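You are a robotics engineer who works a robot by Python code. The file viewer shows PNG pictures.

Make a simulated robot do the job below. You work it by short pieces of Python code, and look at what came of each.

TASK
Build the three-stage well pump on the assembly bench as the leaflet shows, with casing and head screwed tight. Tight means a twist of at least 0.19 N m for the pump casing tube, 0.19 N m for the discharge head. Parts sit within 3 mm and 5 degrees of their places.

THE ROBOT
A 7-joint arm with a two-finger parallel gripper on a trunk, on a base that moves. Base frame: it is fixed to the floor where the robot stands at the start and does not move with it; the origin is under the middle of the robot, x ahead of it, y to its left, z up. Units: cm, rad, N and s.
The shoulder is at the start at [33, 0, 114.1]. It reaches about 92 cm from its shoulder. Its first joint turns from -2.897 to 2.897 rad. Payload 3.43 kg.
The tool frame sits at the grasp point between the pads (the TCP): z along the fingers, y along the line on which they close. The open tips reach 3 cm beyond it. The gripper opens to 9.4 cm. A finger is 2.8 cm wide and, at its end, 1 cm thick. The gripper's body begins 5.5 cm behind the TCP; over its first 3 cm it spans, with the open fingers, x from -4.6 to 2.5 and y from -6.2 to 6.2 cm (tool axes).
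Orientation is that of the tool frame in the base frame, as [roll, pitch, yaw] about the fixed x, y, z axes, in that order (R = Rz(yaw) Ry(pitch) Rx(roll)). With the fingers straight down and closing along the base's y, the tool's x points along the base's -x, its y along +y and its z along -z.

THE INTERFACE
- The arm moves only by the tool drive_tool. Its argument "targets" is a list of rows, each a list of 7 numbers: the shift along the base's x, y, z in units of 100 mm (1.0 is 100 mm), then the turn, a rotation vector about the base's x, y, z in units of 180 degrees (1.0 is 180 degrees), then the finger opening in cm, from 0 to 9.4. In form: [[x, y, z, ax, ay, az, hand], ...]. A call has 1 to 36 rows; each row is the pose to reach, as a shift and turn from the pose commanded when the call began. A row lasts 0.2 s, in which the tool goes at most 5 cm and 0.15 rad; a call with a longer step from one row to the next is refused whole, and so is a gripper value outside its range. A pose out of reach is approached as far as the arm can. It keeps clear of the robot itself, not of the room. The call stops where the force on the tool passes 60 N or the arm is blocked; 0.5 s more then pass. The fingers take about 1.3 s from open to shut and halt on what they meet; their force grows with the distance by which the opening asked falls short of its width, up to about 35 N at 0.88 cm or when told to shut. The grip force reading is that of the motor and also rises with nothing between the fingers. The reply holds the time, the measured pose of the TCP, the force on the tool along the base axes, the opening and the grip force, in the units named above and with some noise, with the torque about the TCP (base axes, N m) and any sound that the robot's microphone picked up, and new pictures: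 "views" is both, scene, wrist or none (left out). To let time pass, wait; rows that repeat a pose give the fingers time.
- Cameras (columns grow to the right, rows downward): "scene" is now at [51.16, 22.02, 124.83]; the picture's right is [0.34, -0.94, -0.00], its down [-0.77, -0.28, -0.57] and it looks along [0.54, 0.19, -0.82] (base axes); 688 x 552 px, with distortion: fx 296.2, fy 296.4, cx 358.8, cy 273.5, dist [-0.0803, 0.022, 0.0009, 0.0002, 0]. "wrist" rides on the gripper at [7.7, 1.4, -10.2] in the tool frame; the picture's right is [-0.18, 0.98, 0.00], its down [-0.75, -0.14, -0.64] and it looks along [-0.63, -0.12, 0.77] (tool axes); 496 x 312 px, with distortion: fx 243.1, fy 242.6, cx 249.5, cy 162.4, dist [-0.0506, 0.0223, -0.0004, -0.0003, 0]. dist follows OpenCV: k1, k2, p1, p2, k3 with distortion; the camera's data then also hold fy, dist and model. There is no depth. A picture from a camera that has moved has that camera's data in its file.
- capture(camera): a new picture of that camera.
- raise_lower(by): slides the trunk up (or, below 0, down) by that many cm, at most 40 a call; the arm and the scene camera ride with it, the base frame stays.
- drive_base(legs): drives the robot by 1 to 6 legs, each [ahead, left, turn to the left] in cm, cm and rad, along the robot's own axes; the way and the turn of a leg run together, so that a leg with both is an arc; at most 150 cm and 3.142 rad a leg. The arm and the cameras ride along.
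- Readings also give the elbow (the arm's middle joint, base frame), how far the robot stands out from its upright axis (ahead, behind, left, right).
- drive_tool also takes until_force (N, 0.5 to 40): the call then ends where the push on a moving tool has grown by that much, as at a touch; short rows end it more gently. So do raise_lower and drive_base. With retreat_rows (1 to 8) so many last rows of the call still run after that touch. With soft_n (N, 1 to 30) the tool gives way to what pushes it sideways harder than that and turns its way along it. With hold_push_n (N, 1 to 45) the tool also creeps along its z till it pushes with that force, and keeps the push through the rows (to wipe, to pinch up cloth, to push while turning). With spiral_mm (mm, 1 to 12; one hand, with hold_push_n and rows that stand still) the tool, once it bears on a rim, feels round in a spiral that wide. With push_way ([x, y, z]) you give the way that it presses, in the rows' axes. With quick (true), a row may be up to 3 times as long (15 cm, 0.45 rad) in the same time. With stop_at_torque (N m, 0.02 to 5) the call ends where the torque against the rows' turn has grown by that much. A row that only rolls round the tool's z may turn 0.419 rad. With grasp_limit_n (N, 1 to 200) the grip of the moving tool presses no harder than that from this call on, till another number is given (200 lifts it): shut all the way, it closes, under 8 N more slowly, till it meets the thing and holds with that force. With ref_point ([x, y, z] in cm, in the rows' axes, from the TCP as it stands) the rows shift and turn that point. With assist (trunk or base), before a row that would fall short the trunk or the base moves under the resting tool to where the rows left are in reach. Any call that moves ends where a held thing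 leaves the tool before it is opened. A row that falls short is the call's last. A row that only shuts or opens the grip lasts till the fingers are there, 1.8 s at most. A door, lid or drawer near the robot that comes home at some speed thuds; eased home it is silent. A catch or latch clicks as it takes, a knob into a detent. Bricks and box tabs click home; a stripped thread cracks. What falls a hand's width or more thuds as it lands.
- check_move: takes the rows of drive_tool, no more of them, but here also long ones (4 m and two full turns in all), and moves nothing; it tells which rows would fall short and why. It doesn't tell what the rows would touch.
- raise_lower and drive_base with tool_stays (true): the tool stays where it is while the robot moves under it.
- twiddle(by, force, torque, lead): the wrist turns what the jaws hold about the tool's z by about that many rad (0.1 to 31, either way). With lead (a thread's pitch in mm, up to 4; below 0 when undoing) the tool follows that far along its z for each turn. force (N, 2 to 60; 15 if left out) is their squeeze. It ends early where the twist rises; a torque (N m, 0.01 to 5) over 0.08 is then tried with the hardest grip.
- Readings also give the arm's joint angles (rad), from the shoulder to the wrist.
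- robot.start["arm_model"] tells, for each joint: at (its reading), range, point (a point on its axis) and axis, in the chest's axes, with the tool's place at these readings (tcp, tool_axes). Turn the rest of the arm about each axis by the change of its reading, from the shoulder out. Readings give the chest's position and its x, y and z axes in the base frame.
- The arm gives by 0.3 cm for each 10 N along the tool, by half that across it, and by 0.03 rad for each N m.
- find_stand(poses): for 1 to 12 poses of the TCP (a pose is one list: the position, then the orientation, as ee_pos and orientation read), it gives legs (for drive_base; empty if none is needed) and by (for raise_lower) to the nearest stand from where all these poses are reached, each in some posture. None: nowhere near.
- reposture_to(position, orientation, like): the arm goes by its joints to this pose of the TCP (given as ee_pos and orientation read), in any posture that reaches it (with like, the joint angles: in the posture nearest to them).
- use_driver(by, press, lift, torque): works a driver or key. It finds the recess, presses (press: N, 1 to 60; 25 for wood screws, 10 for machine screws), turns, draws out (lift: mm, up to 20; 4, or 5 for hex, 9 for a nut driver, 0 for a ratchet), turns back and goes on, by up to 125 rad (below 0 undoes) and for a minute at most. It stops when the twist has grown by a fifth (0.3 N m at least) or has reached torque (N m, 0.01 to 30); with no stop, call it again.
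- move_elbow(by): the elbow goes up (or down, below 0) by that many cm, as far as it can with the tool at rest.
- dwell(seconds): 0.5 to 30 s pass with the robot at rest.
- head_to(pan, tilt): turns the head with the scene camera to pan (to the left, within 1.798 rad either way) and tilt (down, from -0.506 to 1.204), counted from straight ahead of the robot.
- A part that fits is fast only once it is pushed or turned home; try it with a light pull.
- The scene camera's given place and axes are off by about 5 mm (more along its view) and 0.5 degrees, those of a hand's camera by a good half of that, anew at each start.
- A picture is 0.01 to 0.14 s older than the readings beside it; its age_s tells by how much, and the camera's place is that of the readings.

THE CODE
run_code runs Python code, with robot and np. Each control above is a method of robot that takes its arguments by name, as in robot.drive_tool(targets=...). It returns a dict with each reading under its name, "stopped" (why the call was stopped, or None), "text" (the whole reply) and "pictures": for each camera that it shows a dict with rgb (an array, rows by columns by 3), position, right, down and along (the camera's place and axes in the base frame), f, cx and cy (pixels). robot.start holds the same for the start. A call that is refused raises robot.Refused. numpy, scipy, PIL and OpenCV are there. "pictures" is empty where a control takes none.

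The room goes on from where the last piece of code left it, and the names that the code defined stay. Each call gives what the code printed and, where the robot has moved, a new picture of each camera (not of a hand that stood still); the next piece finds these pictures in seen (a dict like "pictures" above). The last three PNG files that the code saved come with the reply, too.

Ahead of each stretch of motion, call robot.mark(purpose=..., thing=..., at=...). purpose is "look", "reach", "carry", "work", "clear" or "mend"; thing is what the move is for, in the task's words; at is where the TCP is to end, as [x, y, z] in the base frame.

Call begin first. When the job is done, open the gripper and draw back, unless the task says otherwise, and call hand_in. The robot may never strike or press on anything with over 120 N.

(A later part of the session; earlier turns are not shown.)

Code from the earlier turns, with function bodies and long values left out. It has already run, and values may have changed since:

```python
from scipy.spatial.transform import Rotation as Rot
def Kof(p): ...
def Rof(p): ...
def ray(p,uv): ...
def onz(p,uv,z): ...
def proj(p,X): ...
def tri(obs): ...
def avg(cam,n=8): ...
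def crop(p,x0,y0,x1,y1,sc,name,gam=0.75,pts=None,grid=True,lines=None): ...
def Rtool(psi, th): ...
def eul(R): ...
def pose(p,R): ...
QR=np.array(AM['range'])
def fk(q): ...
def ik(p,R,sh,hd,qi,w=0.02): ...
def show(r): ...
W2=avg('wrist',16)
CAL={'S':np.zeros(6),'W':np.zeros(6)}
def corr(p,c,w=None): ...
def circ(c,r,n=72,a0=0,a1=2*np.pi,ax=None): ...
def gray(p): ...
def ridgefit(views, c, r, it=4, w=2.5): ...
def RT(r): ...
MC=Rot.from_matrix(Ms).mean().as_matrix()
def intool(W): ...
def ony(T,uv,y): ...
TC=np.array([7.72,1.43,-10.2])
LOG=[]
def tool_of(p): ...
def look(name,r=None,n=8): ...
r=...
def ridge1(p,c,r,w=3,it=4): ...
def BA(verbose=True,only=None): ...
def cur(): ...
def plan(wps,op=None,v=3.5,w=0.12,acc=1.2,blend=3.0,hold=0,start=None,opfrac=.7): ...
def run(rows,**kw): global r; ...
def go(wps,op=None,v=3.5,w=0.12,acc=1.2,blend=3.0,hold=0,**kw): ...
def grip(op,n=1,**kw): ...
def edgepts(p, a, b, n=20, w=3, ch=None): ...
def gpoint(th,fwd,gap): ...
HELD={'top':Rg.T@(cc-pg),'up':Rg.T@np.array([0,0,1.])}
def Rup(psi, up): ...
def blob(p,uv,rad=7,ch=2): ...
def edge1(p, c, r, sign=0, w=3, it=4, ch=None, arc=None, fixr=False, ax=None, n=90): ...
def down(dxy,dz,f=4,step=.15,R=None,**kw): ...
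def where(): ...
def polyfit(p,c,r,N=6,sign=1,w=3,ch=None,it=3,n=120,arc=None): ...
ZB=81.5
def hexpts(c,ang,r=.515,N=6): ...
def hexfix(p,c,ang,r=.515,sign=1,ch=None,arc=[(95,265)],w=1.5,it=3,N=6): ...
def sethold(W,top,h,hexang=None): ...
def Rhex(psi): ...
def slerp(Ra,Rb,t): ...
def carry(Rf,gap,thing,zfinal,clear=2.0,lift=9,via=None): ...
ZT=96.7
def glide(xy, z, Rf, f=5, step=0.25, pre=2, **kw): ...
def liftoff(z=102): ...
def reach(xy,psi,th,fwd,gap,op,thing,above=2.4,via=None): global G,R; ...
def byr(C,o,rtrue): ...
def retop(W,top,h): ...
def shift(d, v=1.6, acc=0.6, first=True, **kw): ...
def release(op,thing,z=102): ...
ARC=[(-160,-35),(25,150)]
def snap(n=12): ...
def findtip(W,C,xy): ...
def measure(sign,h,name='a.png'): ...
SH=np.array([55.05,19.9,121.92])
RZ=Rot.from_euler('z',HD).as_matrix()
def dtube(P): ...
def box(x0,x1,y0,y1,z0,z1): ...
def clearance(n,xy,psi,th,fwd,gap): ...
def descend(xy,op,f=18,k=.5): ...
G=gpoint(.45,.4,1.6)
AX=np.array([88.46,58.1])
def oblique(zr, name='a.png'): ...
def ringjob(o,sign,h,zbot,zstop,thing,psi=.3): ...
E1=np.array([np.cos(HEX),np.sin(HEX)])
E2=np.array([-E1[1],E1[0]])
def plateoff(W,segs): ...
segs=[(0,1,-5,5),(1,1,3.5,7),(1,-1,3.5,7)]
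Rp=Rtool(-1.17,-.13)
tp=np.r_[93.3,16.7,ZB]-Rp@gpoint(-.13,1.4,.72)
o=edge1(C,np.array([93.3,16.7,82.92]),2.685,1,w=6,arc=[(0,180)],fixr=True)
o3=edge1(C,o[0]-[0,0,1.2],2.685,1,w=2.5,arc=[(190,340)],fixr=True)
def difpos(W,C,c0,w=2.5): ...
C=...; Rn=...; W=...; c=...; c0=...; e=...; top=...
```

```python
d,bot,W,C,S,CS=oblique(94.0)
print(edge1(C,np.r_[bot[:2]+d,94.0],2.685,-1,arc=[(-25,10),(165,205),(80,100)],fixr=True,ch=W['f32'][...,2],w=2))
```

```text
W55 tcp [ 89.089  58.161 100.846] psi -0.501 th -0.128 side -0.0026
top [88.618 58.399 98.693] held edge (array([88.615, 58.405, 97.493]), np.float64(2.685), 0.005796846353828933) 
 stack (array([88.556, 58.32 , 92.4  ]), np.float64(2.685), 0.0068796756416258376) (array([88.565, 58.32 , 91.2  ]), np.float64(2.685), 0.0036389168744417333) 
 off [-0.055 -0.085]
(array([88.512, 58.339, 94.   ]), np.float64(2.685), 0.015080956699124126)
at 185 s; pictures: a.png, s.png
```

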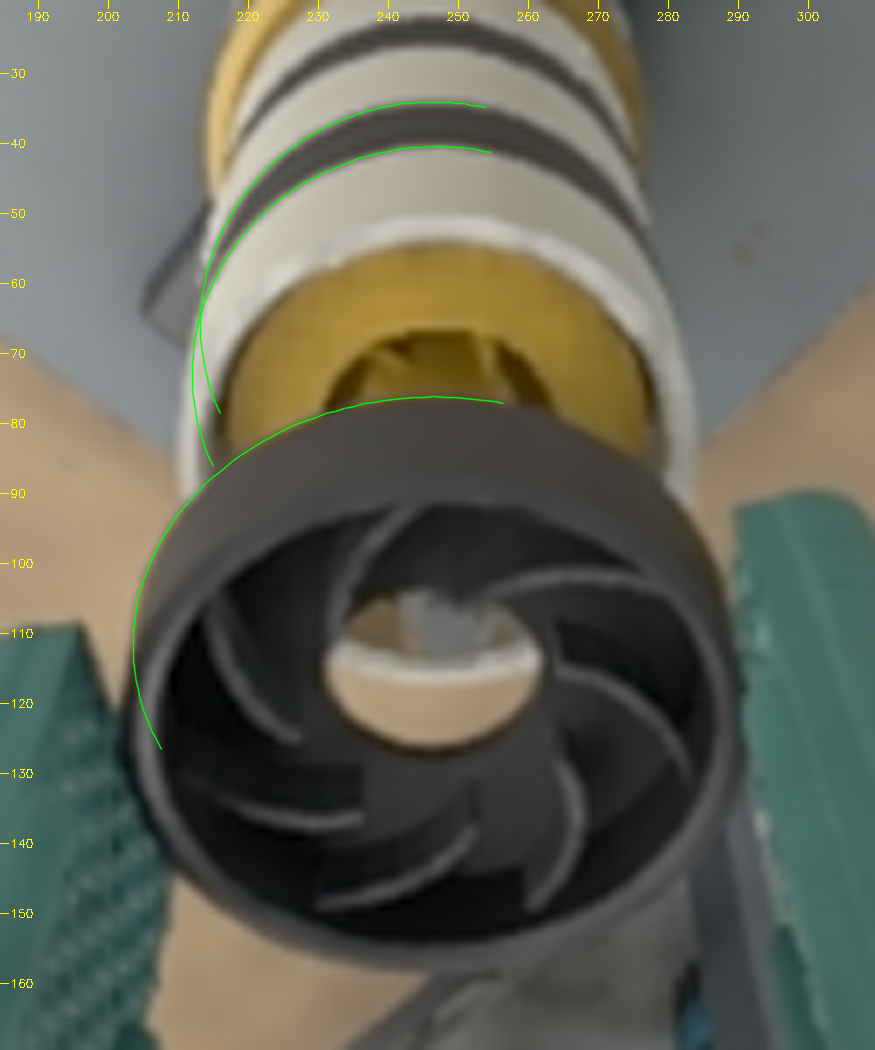

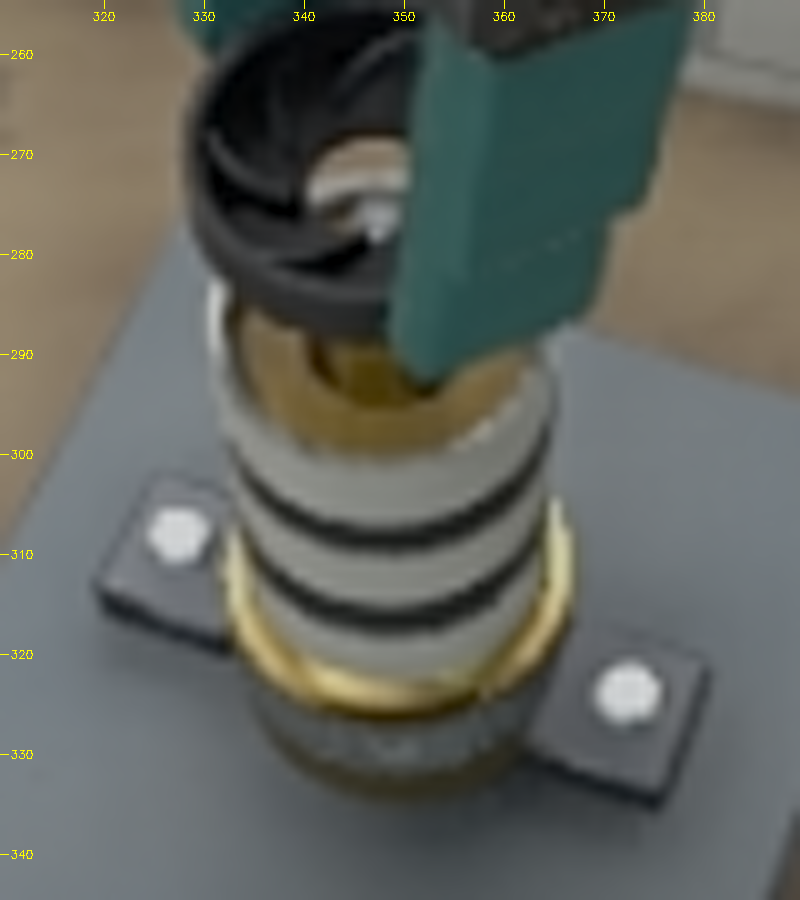

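```python
down([-.06,-.07],4.05,f=4,step=.25)
d,bot,W,C,S,CS=oblique(94.0)
```

```text
n 17 t 188.9 stop: stopped in row 16: the force on the tool changed by as much as was asked; the commanded pose now lies on the row's line, as far along as the tool got | tcp [88.925 57.908 97.334] psi -0.503 th -0.129 side -0.0012 F [0.4, -0.3, 1.8] M [-0.06, 0.05, 0.0] open 5.27 gf 15.3
   >> joints allow a turn about the tool's z of: [3.84, -2.269]
   >> stopped in row 16: the force on the tool changed by as much as was asked; the commanded pose now lies on the row's line, as far along as the tool got
W56 tcp [88.925 57.908 97.334] psi -0.503 th -0.129 side -0.0012
top [88.451 58.146 95.182] held edge (array([88.441, 58.151, 93.982]), np.float64(2.685), 0.0030644483716737447) 
 stack (array([88.48 , 58.166, 92.4  ]), np.float64(2.685), 0.0031578013232698154) (array([88.493, 58.17 , 91.2  ]), np.float64(2.685), 0.0034369090466377372) 
 off [0.045 0.018]
at 189 s; pictures: scene, wrist, a.png, s.png
```

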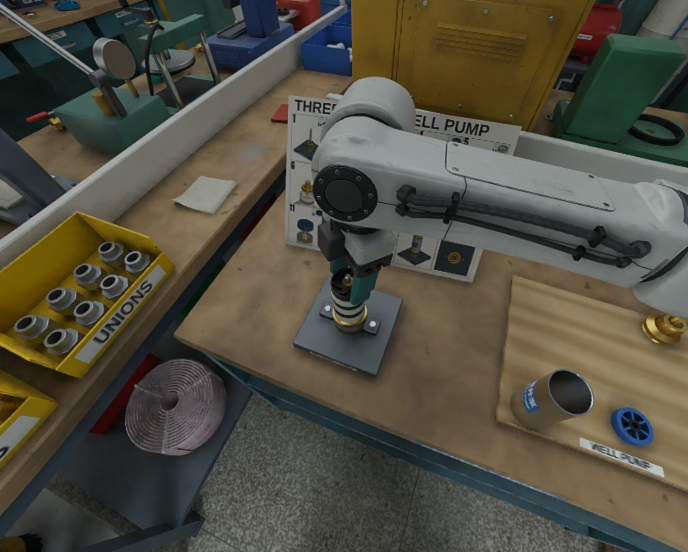

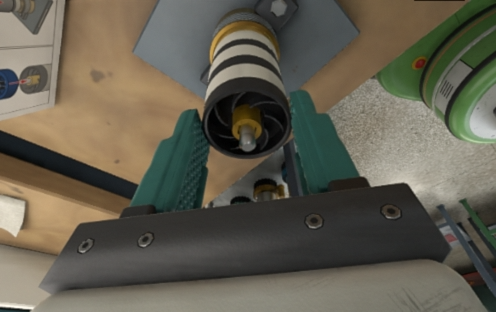

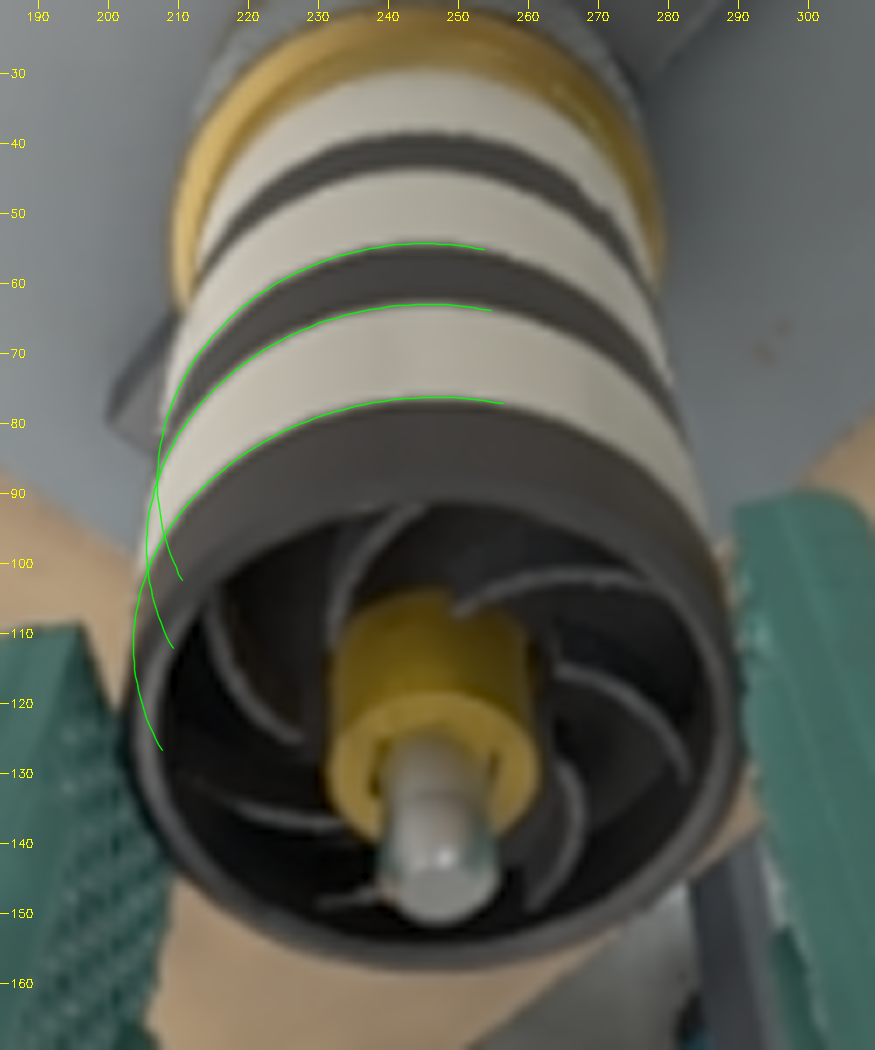

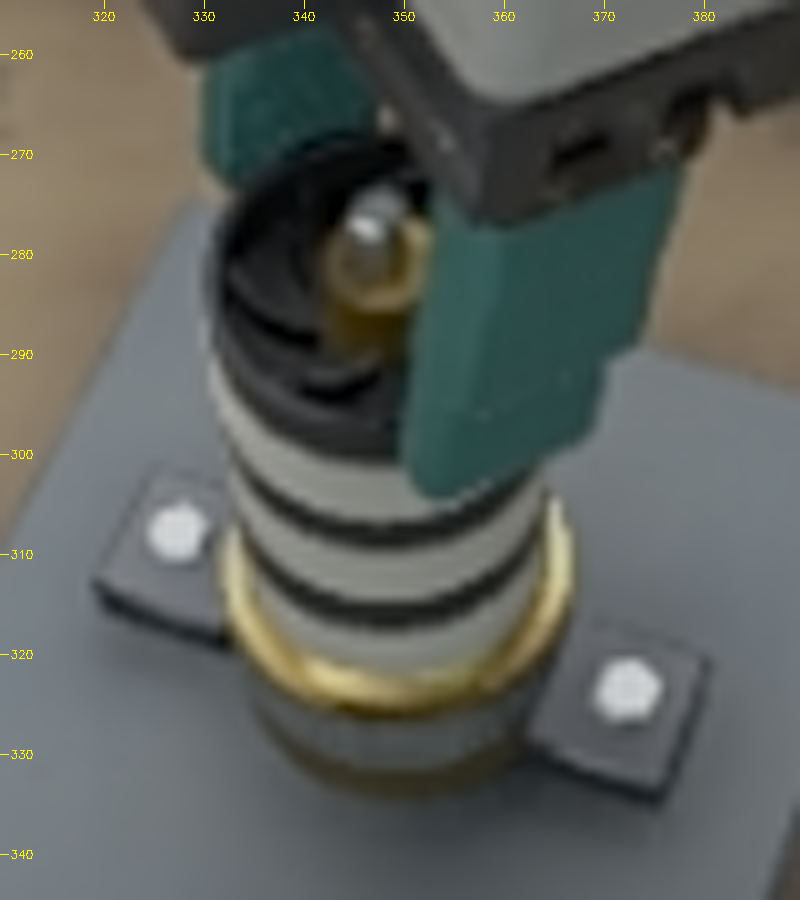

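```python
clearance('blue',[95.3,9.85],-.1,.5,.35,.55)
release(6.6,'third diffuser',102)
reach([95.3,9.85],-0.1,.5,.35,.55,6.6,'blue top bearing',above=2.6,via=[([97,33,102],Rtool(-.3,.2)),([95.5,9.9,100.5],Rtool(-.1,.5))])
W,C=snap(12)
o=edge1(C,np.array([95.3,9.85,83.15]),2.68,1,w=6,arc=[(-160,-30),(20,160)],ch=W['f32'][...,0]);print(o,byr(C,o,2.685))
crop(W,195,80,310,190,9,'a.png',lines=[proj(C,circ(*o[:2]))])
```

```text
blue -0.1 0.5 q [ 1.82  0.82 -2.04  2.36  0.35 -1.51 -2.27] e 0.00 forearm 12.7 wrist 15.7 body 5.2 upper 5.4 cam 12.6
n 5 t 190.6 stop: None | tcp [ 89.059  57.829 102.098] psi -0.503 th -0.130 side -0.0008 F [-0.3, 0.5, -0.4] M [0.04, 0.01, -0.01] open 6.65 gf 0.1
   >> joints allow a turn about the tool's z of: [3.665, -2.269]
n 24 t 195.9 stop: None | tcp [94.811  9.908 87.889] psi -0.105 th 0.500 side -0.0008 F [-0.5, 0.9, -0.3] M [0.02, 0.0, 0.0] open 6.65 gf 0.2
   >> mean force: [0.37, -0.21, -0.41]
   >> joints allow a turn about the tool's z of: [5.934, -1.92]
[1.796, 0.836, -1.97, 2.419, 0.403, -1.58, -2.258] [57.74, -6.75, 95.7]
W57 tcp [94.811  9.908 87.889] psi -0.105 th 0.500 side -0.0008
(array([95.312,  9.815, 83.15 ]), np.float64(2.6553866366600003), 0.00911207655184576) [95.301  9.833 82.958]
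at 196 s; pictures: scene, wrist, a.png
```

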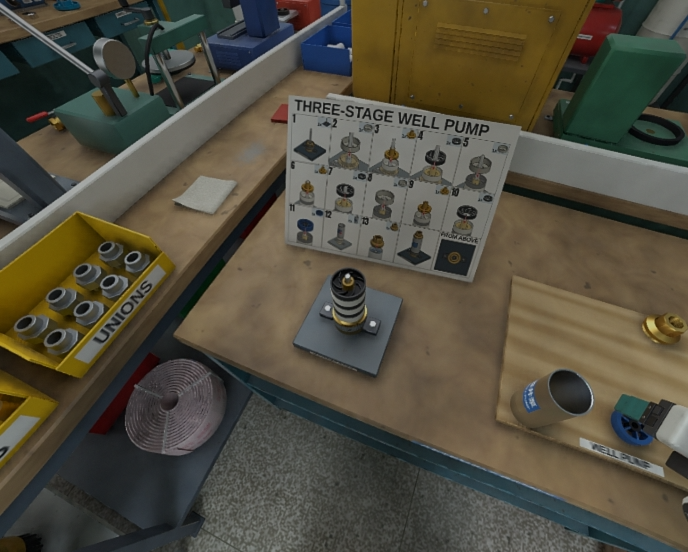

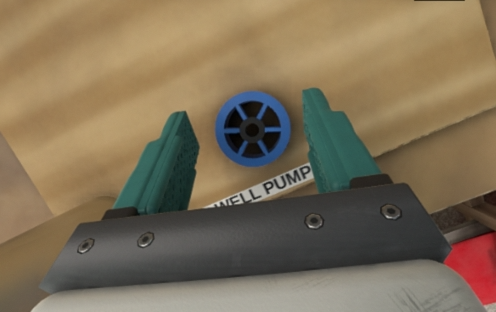

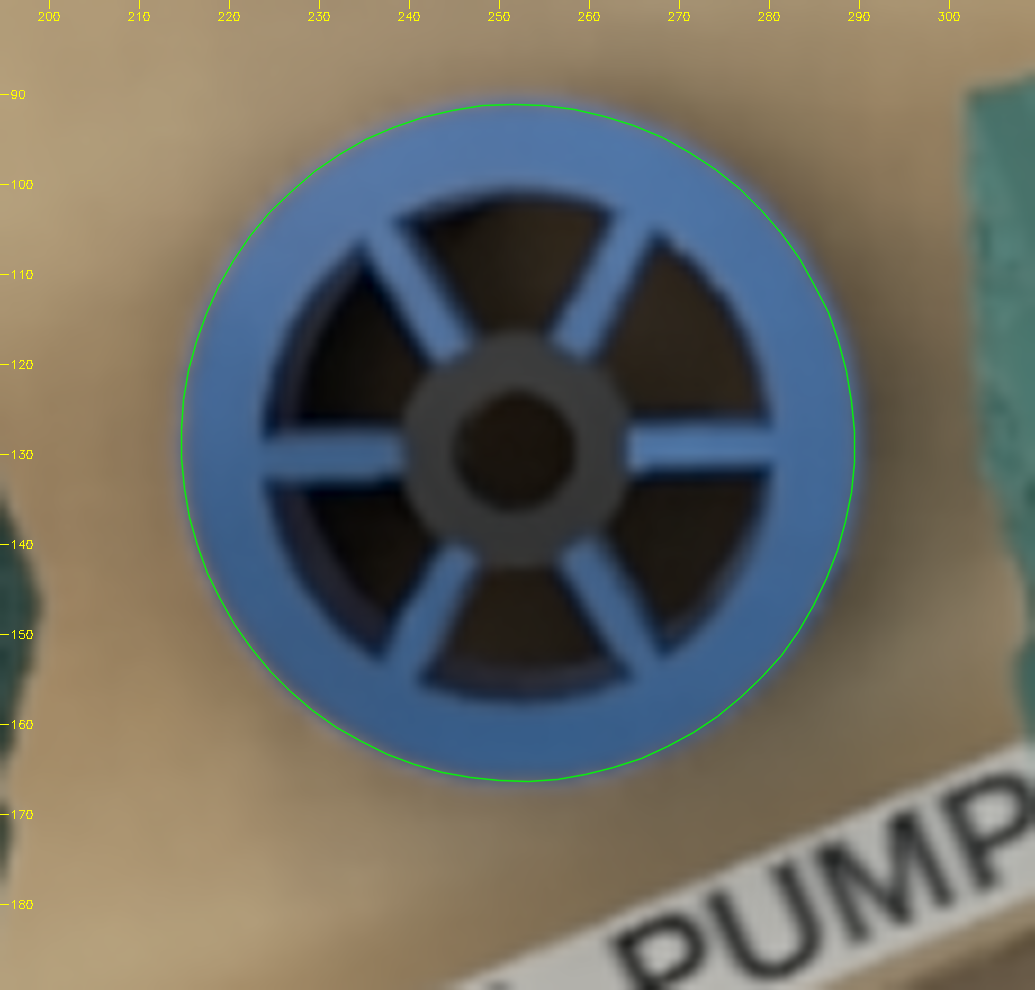

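```python
descend(o[0][:2],6.6,18)
W,C=snap(16);Wg=W;Rn,pn=tool_of(W);c0=pn+Rn@G;c0[2]=83.15
rb=lambda W:W['f32'][...,0]-W['f32'][...,2]
o=edge1(C,c0,2.68,1,w=4,arc=ARC,ch=rb(W));print(o,byr(C,o,2.685))
ob=edge1(C,o[0],.47,1,w=2);print(ob)
sethold(Wg,np.r_[.5*(o[0]+ob[0])[:2],83.15],1.65)
if o[2]<.03 and 5.1<r['opening']<5.4:
    Rf=Rup(.25,HELD['up']);carry(Rf,.3,'blue top bearing onto the shaft',94.95)
    top,bot=where();W,C=snap(16)
    print(edge1(C,top,2.68,1,w=2,arc=ARC,ch=rb(W)));t=findtip(W,C,AX);print(t)
    crop(W,195,80,310,190,9,'a.png',lines=[proj(C,circ(top,2.685)),proj(C,circ(top,.47)),proj(C,circ(*t[:2]))])
```

```text
n 5 t 197.7 stop: None | tcp [94.965  9.877 85.495] psi -0.105 th 0.498 side -0.0030 F [-0.6, 0.3, -0.5] M [0.0, 0.01, 0.01] open 6.65 gf 0.0
   >> joints allow a turn about the tool's z of: [6.109, -1.745]
n 1 t 199.1 stop: None | tcp [94.904  9.973 85.594] psi -0.094 th 0.503 side 0.0054 F [0.0, 0.3, 0.3] M [0.03, -0.02, -0.03] open 5.17 gf 16.4
   >> mean force: [-0.19, 0.07, 0.18]
   >> joints allow a turn about the tool's z of: [6.109, -1.745]
W58 tcp [94.904  9.973 85.594] psi -0.094 th 0.503 side 0.0054
(array([95.264,  9.892, 83.15 ]), np.float64(2.7006570645612817), 0.003302838647887718) [95.27   9.883 83.237]
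(array([95.262,  9.909, 83.15 ]), np.float64(0.48601752692191263), 0.006009956442772191)
{'top': array([-0.86 ,  0.025,  2.317]), 'up': array([ 0.482,  0.005, -0.876]), 'bot': array([-1.655,  0.016,  3.763])}
would fall short: row 7, 8, 9, 10, 11, 12, 13, 14, 15, 16, 17, 18, 19, 20 (row 7: joint 4, 6 at its end (1 is at the shoulder); short by 3.3 cm and 0.017 rad; another posture of the arm reaches the last pose; with assist the robot looks for a place from which the rows are in reach)
top [95.263  9.9   83.15 ] bot [95.263  9.9   81.5  ] up [0. 0. 1.]
W59 tcp [94.904  9.973 85.594] psi -0.094 th 0.503 side 0.0054
(array([95.263,  9.892, 83.15 ]), np.float64(2.7008563433496025), 0.0034393537047066047)
(array([97.323,  9.689, 96.7  ]), np.float64(0.32871576463770863), 0.0030103934721109615)
at 199 s; pictures: scene, wrist, a.png
```

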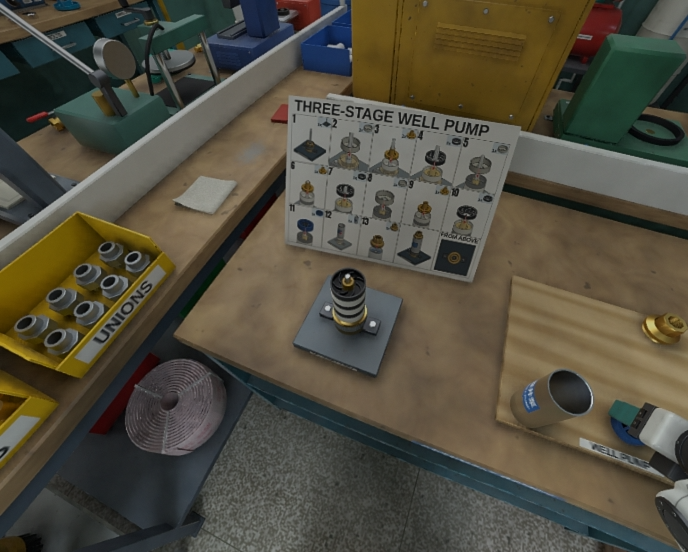

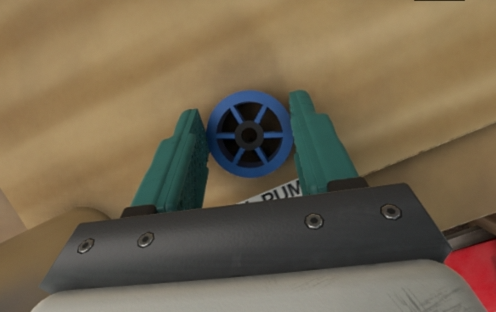

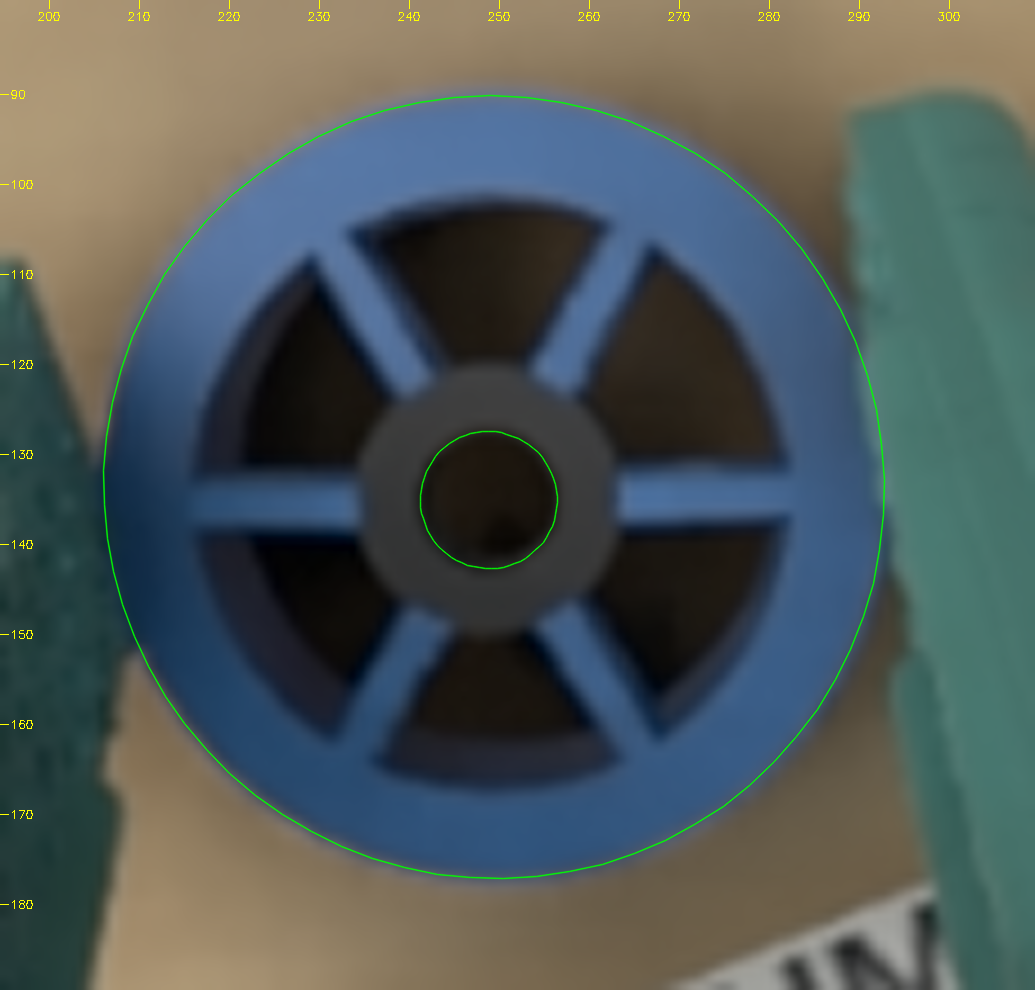

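```python
def simrows(rows,q):
    q=np.array(q,float);a0,b0,_=fk(q);p0=RZ@a0+SH;R0=RZ@b0;out=[]
    for row in rows:
        pl=RZ.T@(p0+10*np.array(row[:3])-SH);Rl=RZ.T@Rot.from_rotvec(np.pi*np.array(row[3:6])).as_matrix()@R0
        for it in range(8):
            a,b,_=fk(q);e=np.r_[pl-a,20*Rot.from_matrix(Rl@b.T).as_rotvec()];J=np.zeros((6,7))
            for j in range(7):
                qq=q.copy();qq[j]+=1e-4;a2,b2,_=fk(qq);J[:,j]=np.r_[a2-a,20*Rot.from_matrix(b2@b.T).as_rotvec()]/1e-4
            q=np.clip(q+.6*np.linalg.pinv(J)@e,QR[:,0],QR[:,1])
        pts=fk(q)[2]@RZ.T+SH;q2=q.copy();q2[4]+=np.pi;link=.5*(pts[5]+fk(q2)[2][5]@RZ.T+SH)
        out.append((q.copy(),pts[3],dtube(np.linspace(pts[3],link,12))))
    return out
Rg,pg=cur();tf=np.r_[AX,ZT+.3]-Rf@HELD['bot']
via=[(pg+[0,0,4],Rg),([102,14,101],Rg),([100,35,103],slerp(Rg,Rf,.6))]
rows=plan(via+[(tf+[0,0,2],Rf),(tf,Rf)],blend=7,hold=2,acc=1.0);print(len(rows),robot.check_move(targets=rows)['text'])
for q,el,dd in simrows(rows,r['joint angles'])[::3]: print(q,el,round(dd,1))
```

```text
25 every row is in reach
[ 1.818  0.822 -2.023  2.379  0.358 -1.53  -2.279] [57.031 -6.302 95.493] 13.2
[ 1.645  0.867 -1.793  2.448  0.503 -1.695 -2.218] [61.993 -7.2   97.301] 17.1
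[ 1.315  0.98  -1.494  2.417  0.701 -1.851 -2.075] [ 71.897  -6.351 101.535] 21.5
[ 1.055  1.024 -1.448  2.426  0.733 -1.934 -1.926] [ 78.673  -1.88  103.059] 20.4
[ 0.796  1.057 -1.43   2.401  0.742 -1.988 -1.792] [ 83.983   4.54  104.176] 18.0
[ 0.551  1.122 -1.457  2.38   0.774 -2.007 -1.593] [ 87.822  11.698 106.222] 16.2
[ 0.296  1.207 -1.482  2.303  0.829 -2.007 -1.408] [ 90.016  20.093 109.072] 16.0
[ 0.155  1.218 -1.514  2.217  0.81  -1.987 -1.351] [ 89.726  25.05  109.322] 16.2
[ 0.157  1.212 -1.525  2.214  0.8   -1.98  -1.351] [ 89.657  24.949 109.093] 15.9
at 199 s; pictures: scene, wrist
```

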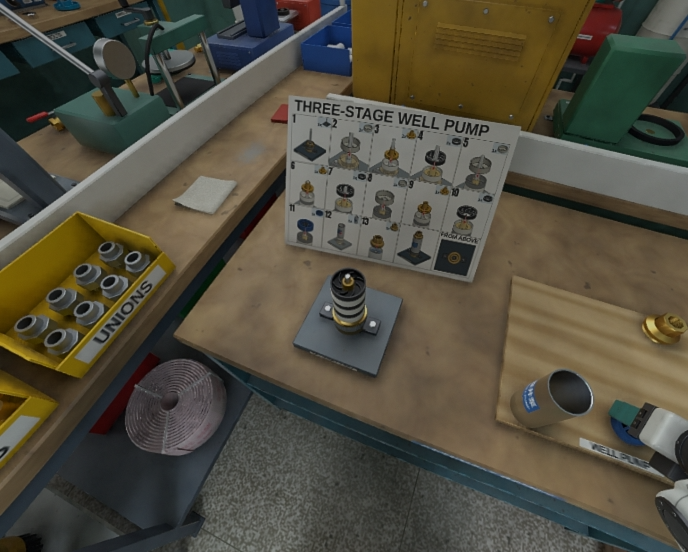

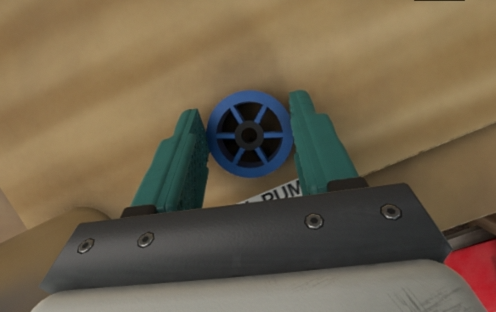

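```python
if carry(Rf,.3,'blue top bearing onto the shaft',94.95,via=via):
    top,bot=where();W,C=snap(16)
    print(edge1(C,top,2.68,1,w=2,arc=ARC,ch=rb(W)));t=findtip(W,C,AX);print(t)
    e=plateoff(W,segs);print('axis by plate',(e[0]-7.99)*E1+((e[1]+e[2])/2-.03)*E2)
    crop(W,195,80,310,190,9,'a.png',lines=[proj(C,circ(top,2.685)),proj(C,circ(top,.48)),proj(C,circ(*t[:2]))])
```

```text
n 25 t 204.2 stop: None | tcp [ 88.094  58.004 101.09 ] psi 0.246 th 0.503 side -0.0059 F [0.1, -1.2, -0.4] M [-0.03, 0.0, 0.02] open 5.17 gf 16.5
   >> mean force: [-0.1, -0.1, -0.55]
   >> joints allow a turn about the tool's z of: [4.363, -2.094]
[0.187, 1.543, -1.735, 2.243, 0.99, -1.676, -1.126] [91.94, 24.13, 120.24]
top [88.45  58.084 98.645] bot [88.446 58.102 96.996] up [ 0.002 -0.011  1.   ]
W60 tcp [ 88.094  58.004 101.09 ] psi 0.246 th 0.503 side -0.0059
(array([88.455, 58.085, 98.645]), np.float64(2.69917509744194), 0.002994579844696199)
(array([88.475, 58.117, 96.7  ]), np.float64(0.3232868585529922), 0.0017330891171442597)
axis by plate [88.486 58.1  ]
at 204 s; pictures: scene, wrist, a.png
```

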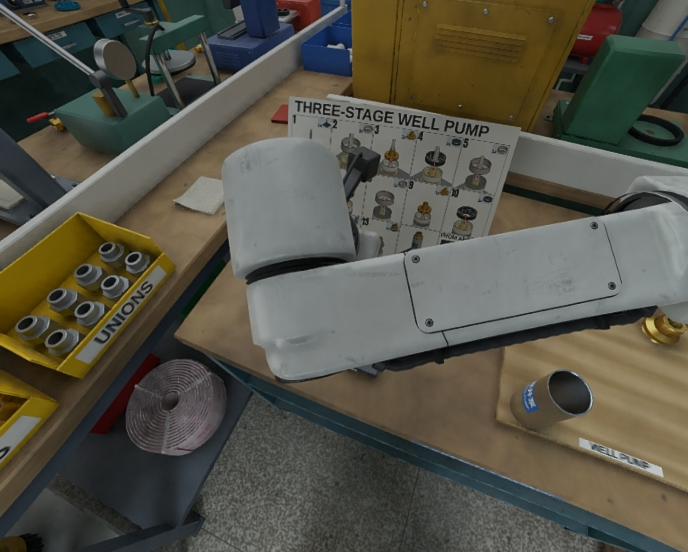

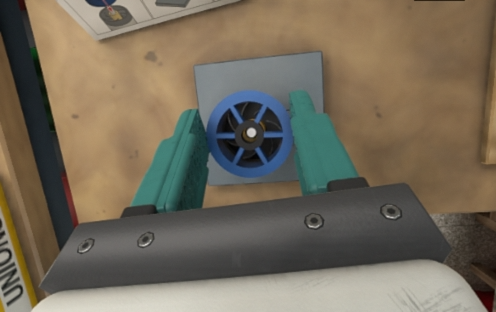

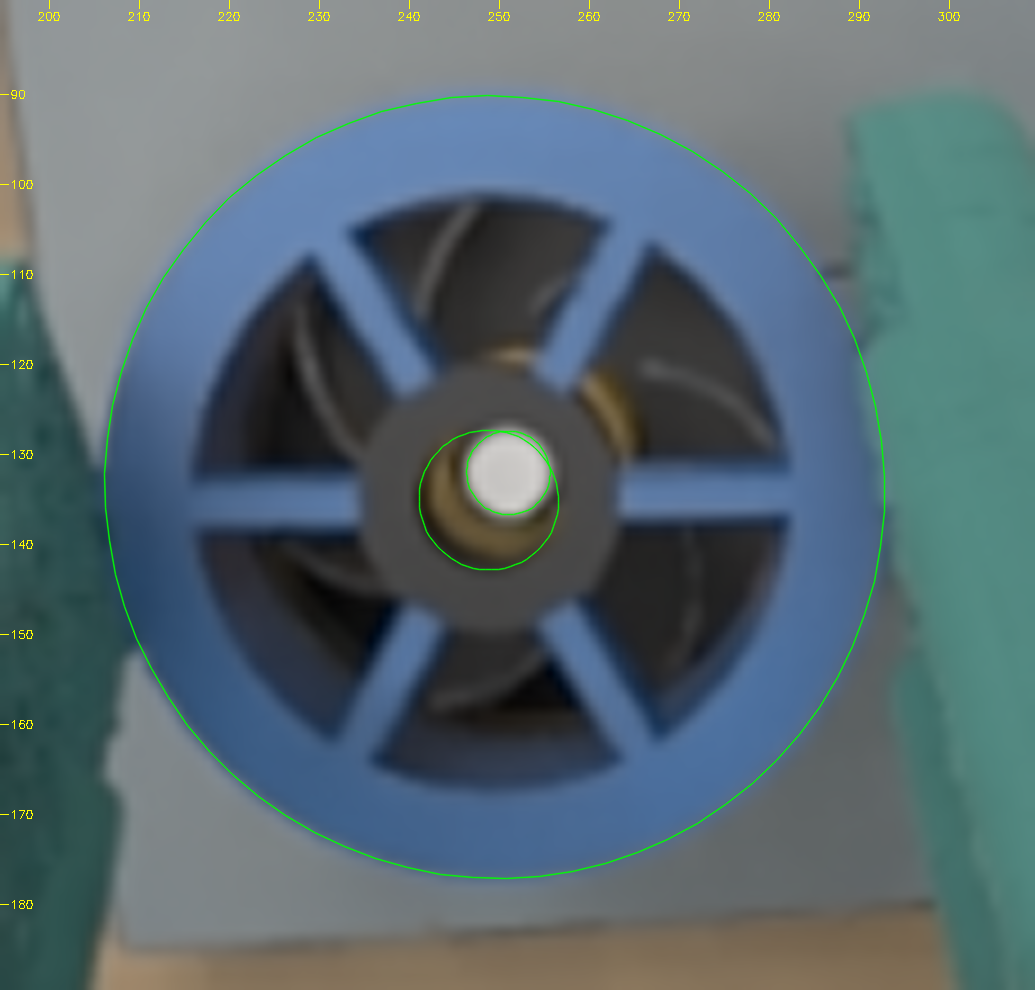

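```python
down([.025,.01],2.65,f=5,step=.2)
top,bot=where();W,C=snap(16)
o=edge1(C,top,2.68,1,w=2,arc=ARC,ch=rb(W));t=findtip(W,C,AX);print(o,t,byr(C,t,.312))
crop(W,195,80,310,190,9,'a.png',lines=[proj(C,circ(top,2.685)),proj(C,circ(top,.48)),proj(C,circ(*t[:2]))])
```

```text
n 14 t 207.4 stop: stopped in row 14: the force on the tool changed by as much as was asked; the commanded pose now lies on the row's line, as far along as the tool got | tcp [88.078 57.979 98.822] psi 0.251 th 0.506 side 0.0026 F [0.7, -0.5, 2.0] M [0.04, 0.0, -0.01] open 5.17 gf 16.4
   >> joints allow a turn about the tool's z of: [4.363, -2.094]
   >> stopped in row 14: the force on the tool changed by as much as was asked; the commanded pose now lies on the row's line, as far along as the tool got
top [88.446 58.041 96.379] bot [88.45  58.047 94.729] up [-0.003 -0.004  1.   ]
W61 tcp [88.078 57.979 98.822] psi 0.251 th 0.506 side 0.0026
(array([88.452, 58.039, 96.379]), np.float64(2.69996494616615), 0.0033303794347603333) (array([88.46 , 58.026, 96.7  ]), np.float64(0.3180852818097276), 0.0030637462427854367) [88.487 58.003 96.98 ]
at 207 s; pictures: scene, wrist, a.png
```

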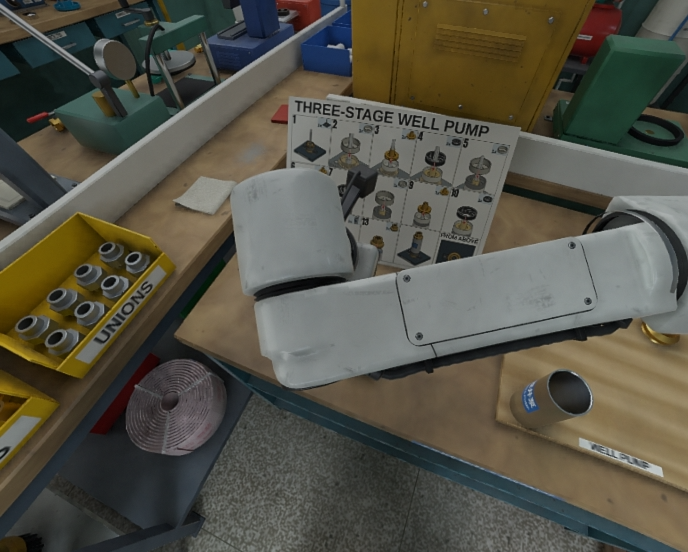

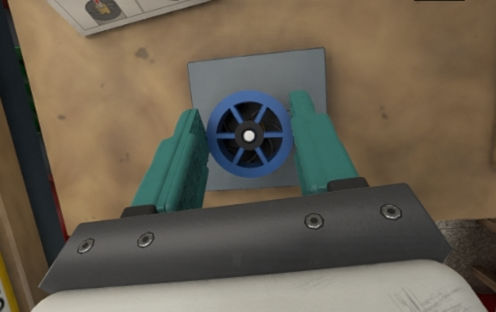

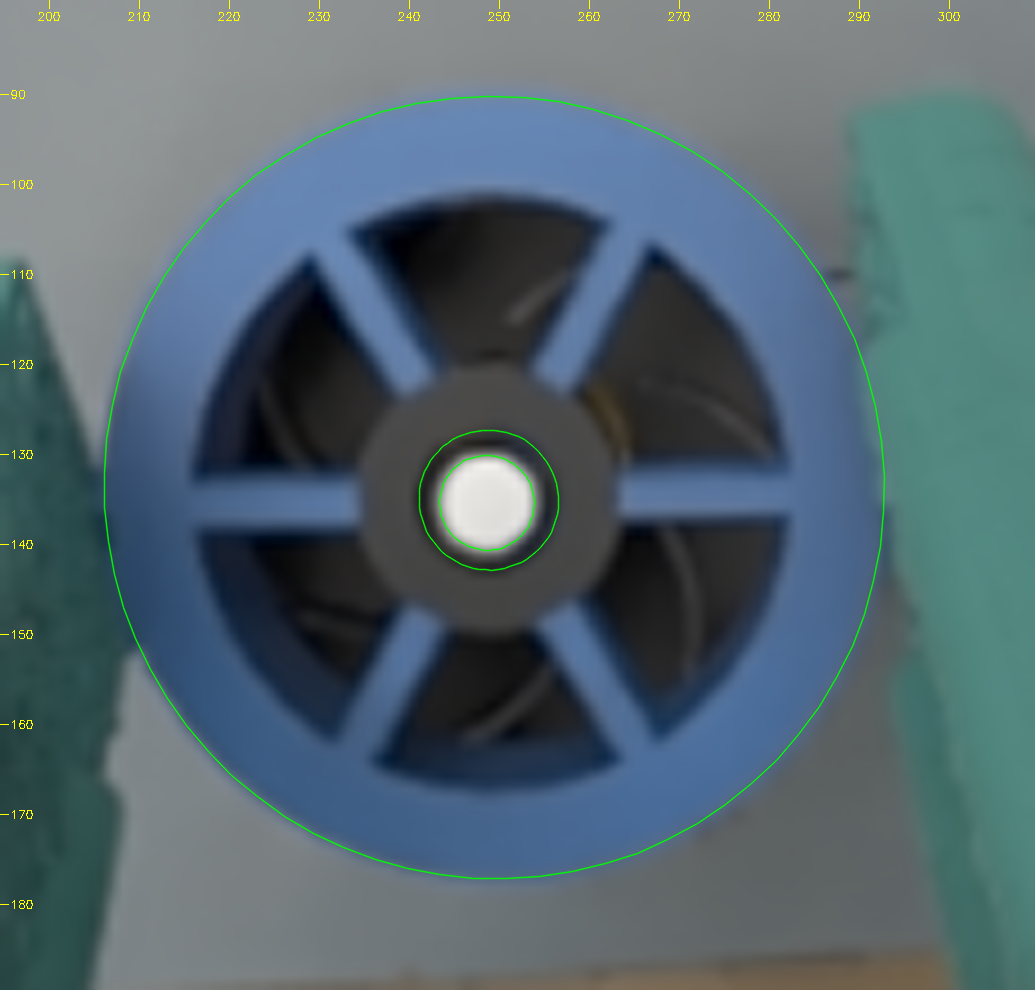

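```python
Ms=[];ts=[]
for rr_,p_ in LOG:
    R_,t_=RT(rr_);Ms.append(R_.T@Rof(p_));ts.append(R_.T@(p_['position']-t_))
print(np.mean(ts,0),np.std(ts,0),TC,Rot.from_matrix(Rot.from_matrix(Ms).mean().as_matrix()@MC.T).as_rotvec()*1000)
T=intool(W2);X=onz(T,[(163.3,114.5),(179.5,150),(327,86),(326.7,127.5)],3);print(X,X.mean(0))
release(6.6,'blue top bearing',102.3)
R=Rtool(.35,0);tp=np.array([90.12,24.95,93.15])
rows=plan([([92.5,40,102],Rtool(.3,.15)),(tp+[0,0,7.5],R),(tp+[0,0,4.2],R)],op=7.6,blend=6,hold=2,acc=1.0);t=robot.check_move(targets=rows)['text'];print(t)
if t.startswith('every'):
    robot.mark(purpose='reach',thing='pump casing tube',at=tp.tolist());run(rows);print(r['joint angles'],r['elbow'])
    W,C=snap(16);S=avg('scene',16);CS=corr(S,CAL['S']);SB=S
    crop(W,180,20,320,150,8,'a.png',lines=[proj(C,circ(tp,3.05))]);crop(S,310,250,390,345,10,'b.png')
```

```text
[  7.721   1.399 -10.236] [0.093 0.103 0.08 ] [  7.72   1.43 -10.2 ] [ 1.136  0.115 -0.156]
[[ 1.162 -4.925  3.   ]
 [-1.622 -4.94   3.   ]
 [ 1.161  4.917  3.   ]
 [-1.649  4.94   3.   ]] [-0.237 -0.002  3.   ]
n 5 t 209.4 stop: None | tcp [ 87.956  57.915 102.542] psi 0.253 th 0.505 side 0.0040 F [0.7, 0.3, 0.0] M [-0.01, 0.01, 0.03] open 6.62 gf 0.0
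   >> joints allow a turn about the tool's z of: [4.363, -2.094]
every row is in reach
n 17 t 213.0 stop: None | tcp [90.325 25.071 97.178] psi 0.342 th 0.001 side -0.0028 F [0.3, 0.6, 0.1] M [0.02, 0.0, 0.02] open 7.61 gf 0.0
   >> mean force: [0.02, -0.1, 0.26]
   >> joints allow a turn about the tool's z of: [4.887, -1.047]
[1.141, 1.47, -1.691, 2.501, 1.414, -1.576, -1.923] [79.65, -7.83, 117.87]
W62 tcp [90.325 25.071 97.178] psi 0.342 th 0.001 side -0.0028
at 213 s; pictures: scene, wrist, a.png, b.png
```

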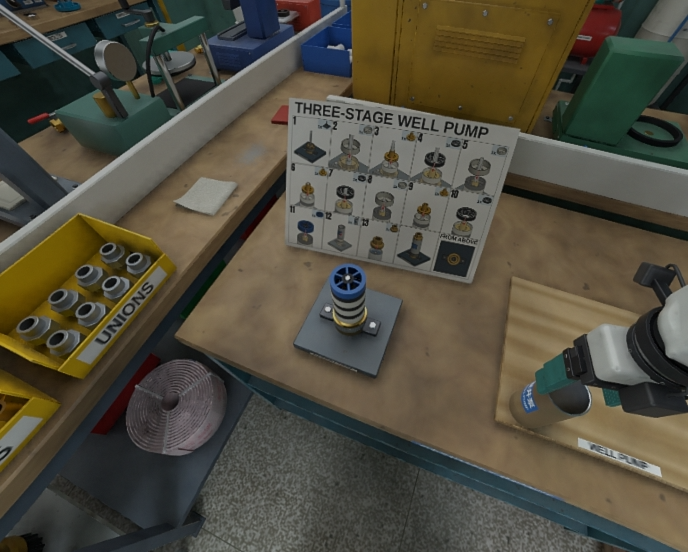

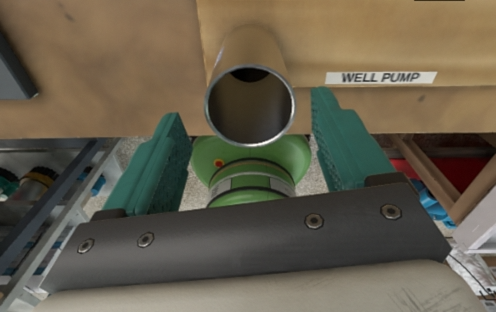

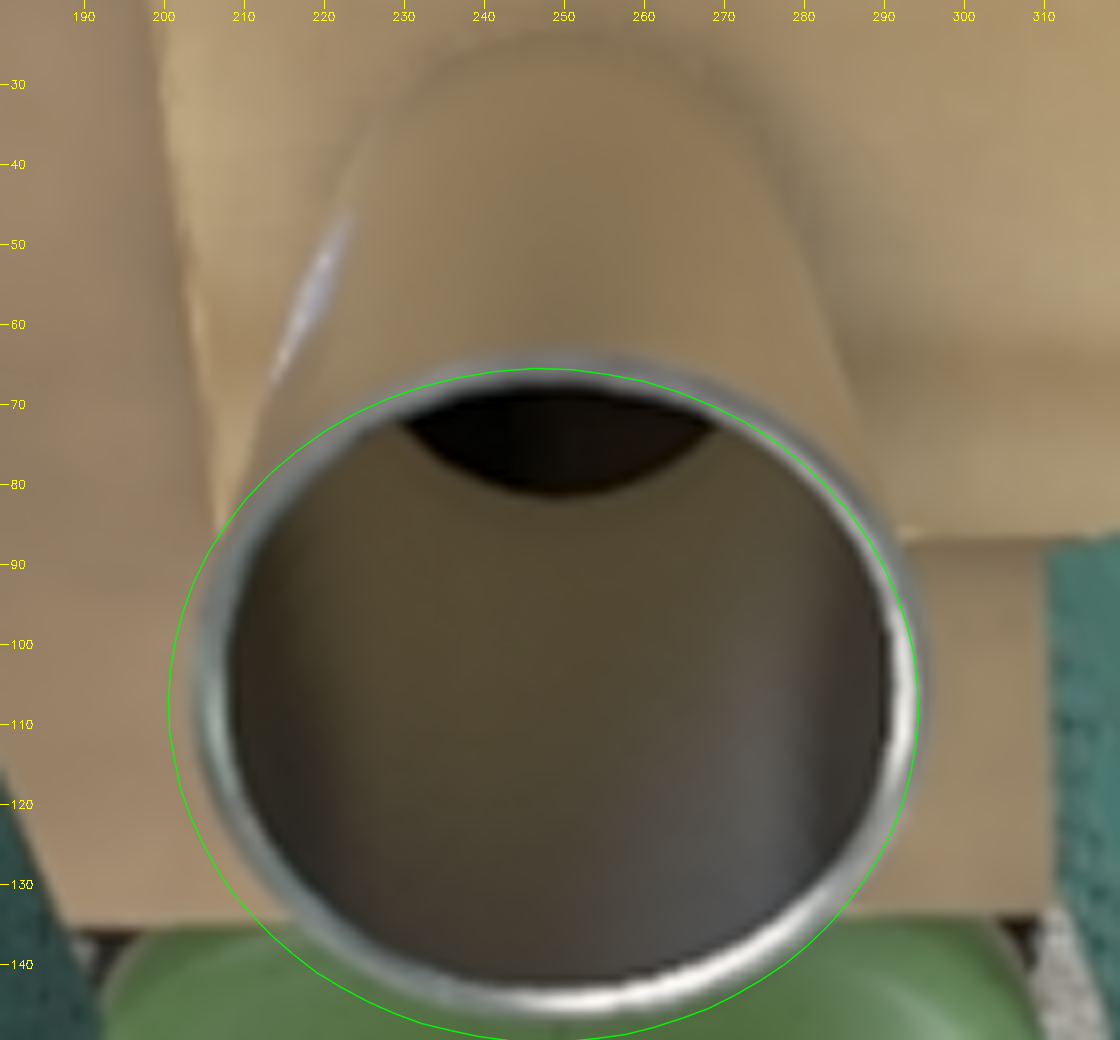

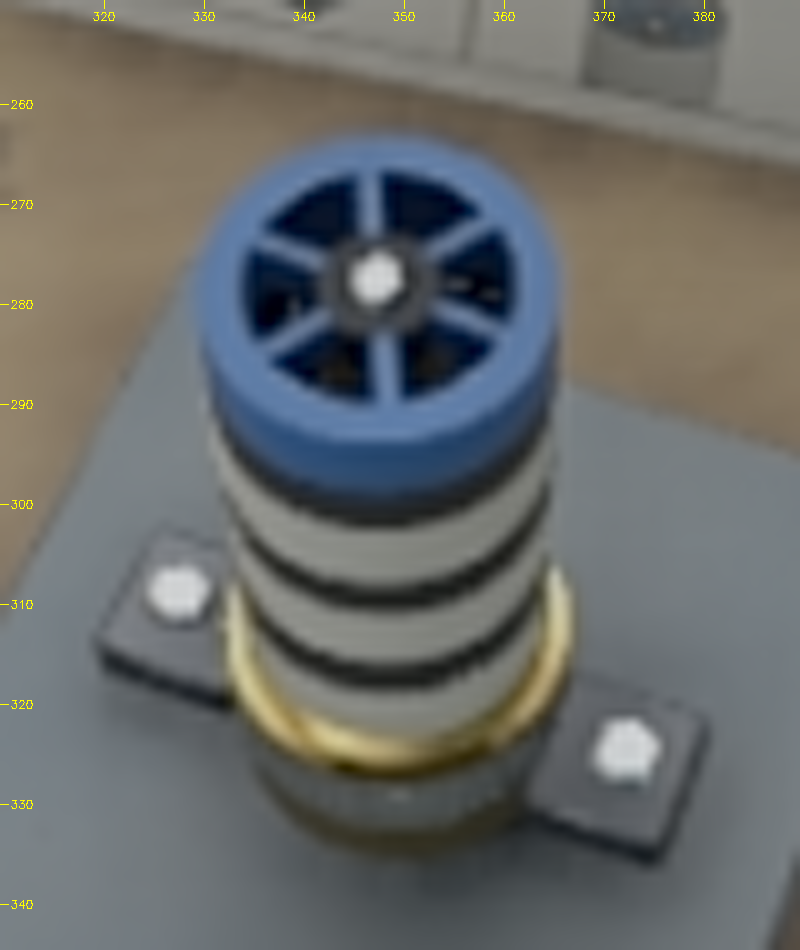

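```python
c0=tp+onz(C,(249.3,105.3),93.15)[0]-onz(C,(247.3,107.5),93.15)[0]
oi=edge1(C,c0,2.77,1,w=3);oo=edge1(C,oi[0],3.02,1,w=1.5,ch=rb(W),arc=[(150,30)]);print(oi,oo)
obt=edge1(C,np.r_[oi[0][:2],ZB],oi[1],1,w=3,arc=[(50,130)],fixr=True);print(obt)
print(edge1(C,np.r_[oi[0][:2],ZB],oo[1],-1,w=3,arc=[(220,320)],fixr=True,ch=rb(W)))
Rn,pn=cur();GX=np.array([-.2,.02,0]);tp=np.r_[oi[0][:2],93.15]-Rn@GX
rr=go([(tp,slerp(Rn,R,.5))],v=1.2,acc=.6,op=7.2,until_force=5)
if not rr['stopped']:
    grip(0,grasp_limit_n=25)
    W,C=snap(16);Wg=W;Rn,pn=tool_of(W);c0=pn+Rn@GX;c0[2]=93.15
    oi=edge1(C,c0,2.77,1,w=5,arc=[(-150,-40),(40,140)]);print(oi)
    crop(W,170,20,330,210,6,'a.png',lines=[proj(C,circ(*oi[:2])),proj(C,circ(np.r_[oi[0][:2],ZB],3.02))])
```

```text
(array([90.366, 24.858, 93.15 ]), np.float64(2.7288619455398924), 0.0066544207430241364) (array([90.314, 24.838, 93.15 ]), np.float64(3.0053264152645025), 0.003171647030076219)
(array([90.306, 24.851, 81.5  ]), np.float64(2.7288619455398924), 0.006615790937648525)
(array([90.268, 24.836, 81.5  ]), np.float64(3.0053264152645025), 0.02821610906807459)
n 6 t 215.2 stop: None | tcp [90.395 24.68  93.175] psi 0.347 th -0.004 side -0.0037 F [0.7, 0.0, 0.5] M [-0.02, 0.04, 0.0] open 7.19 gf 0.1
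   >> joints allow a turn about the tool's z of: [5.061, -1.047]
n 1 t 216.7 stop: None | tcp [90.473 24.867 93.279] psi 0.349 th -0.005 side -0.0027 F [-0.8, 0.4, 0.7] M [-0.01, -0.02, 0.0] open 5.99 gf 21.0
   >> mean force: [-0.56, 0.51, 0.86]
   >> joints allow a turn about the tool's z of: [5.061, -1.047]
W63 tcp [90.473 24.867 93.279] psi 0.349 th -0.005 side -0.0027
(array([90.341, 24.804, 93.15 ]), np.float64(2.7394217077367657), 0.008701800090990197)
at 217 s; pictures: scene, wrist, a.png
```

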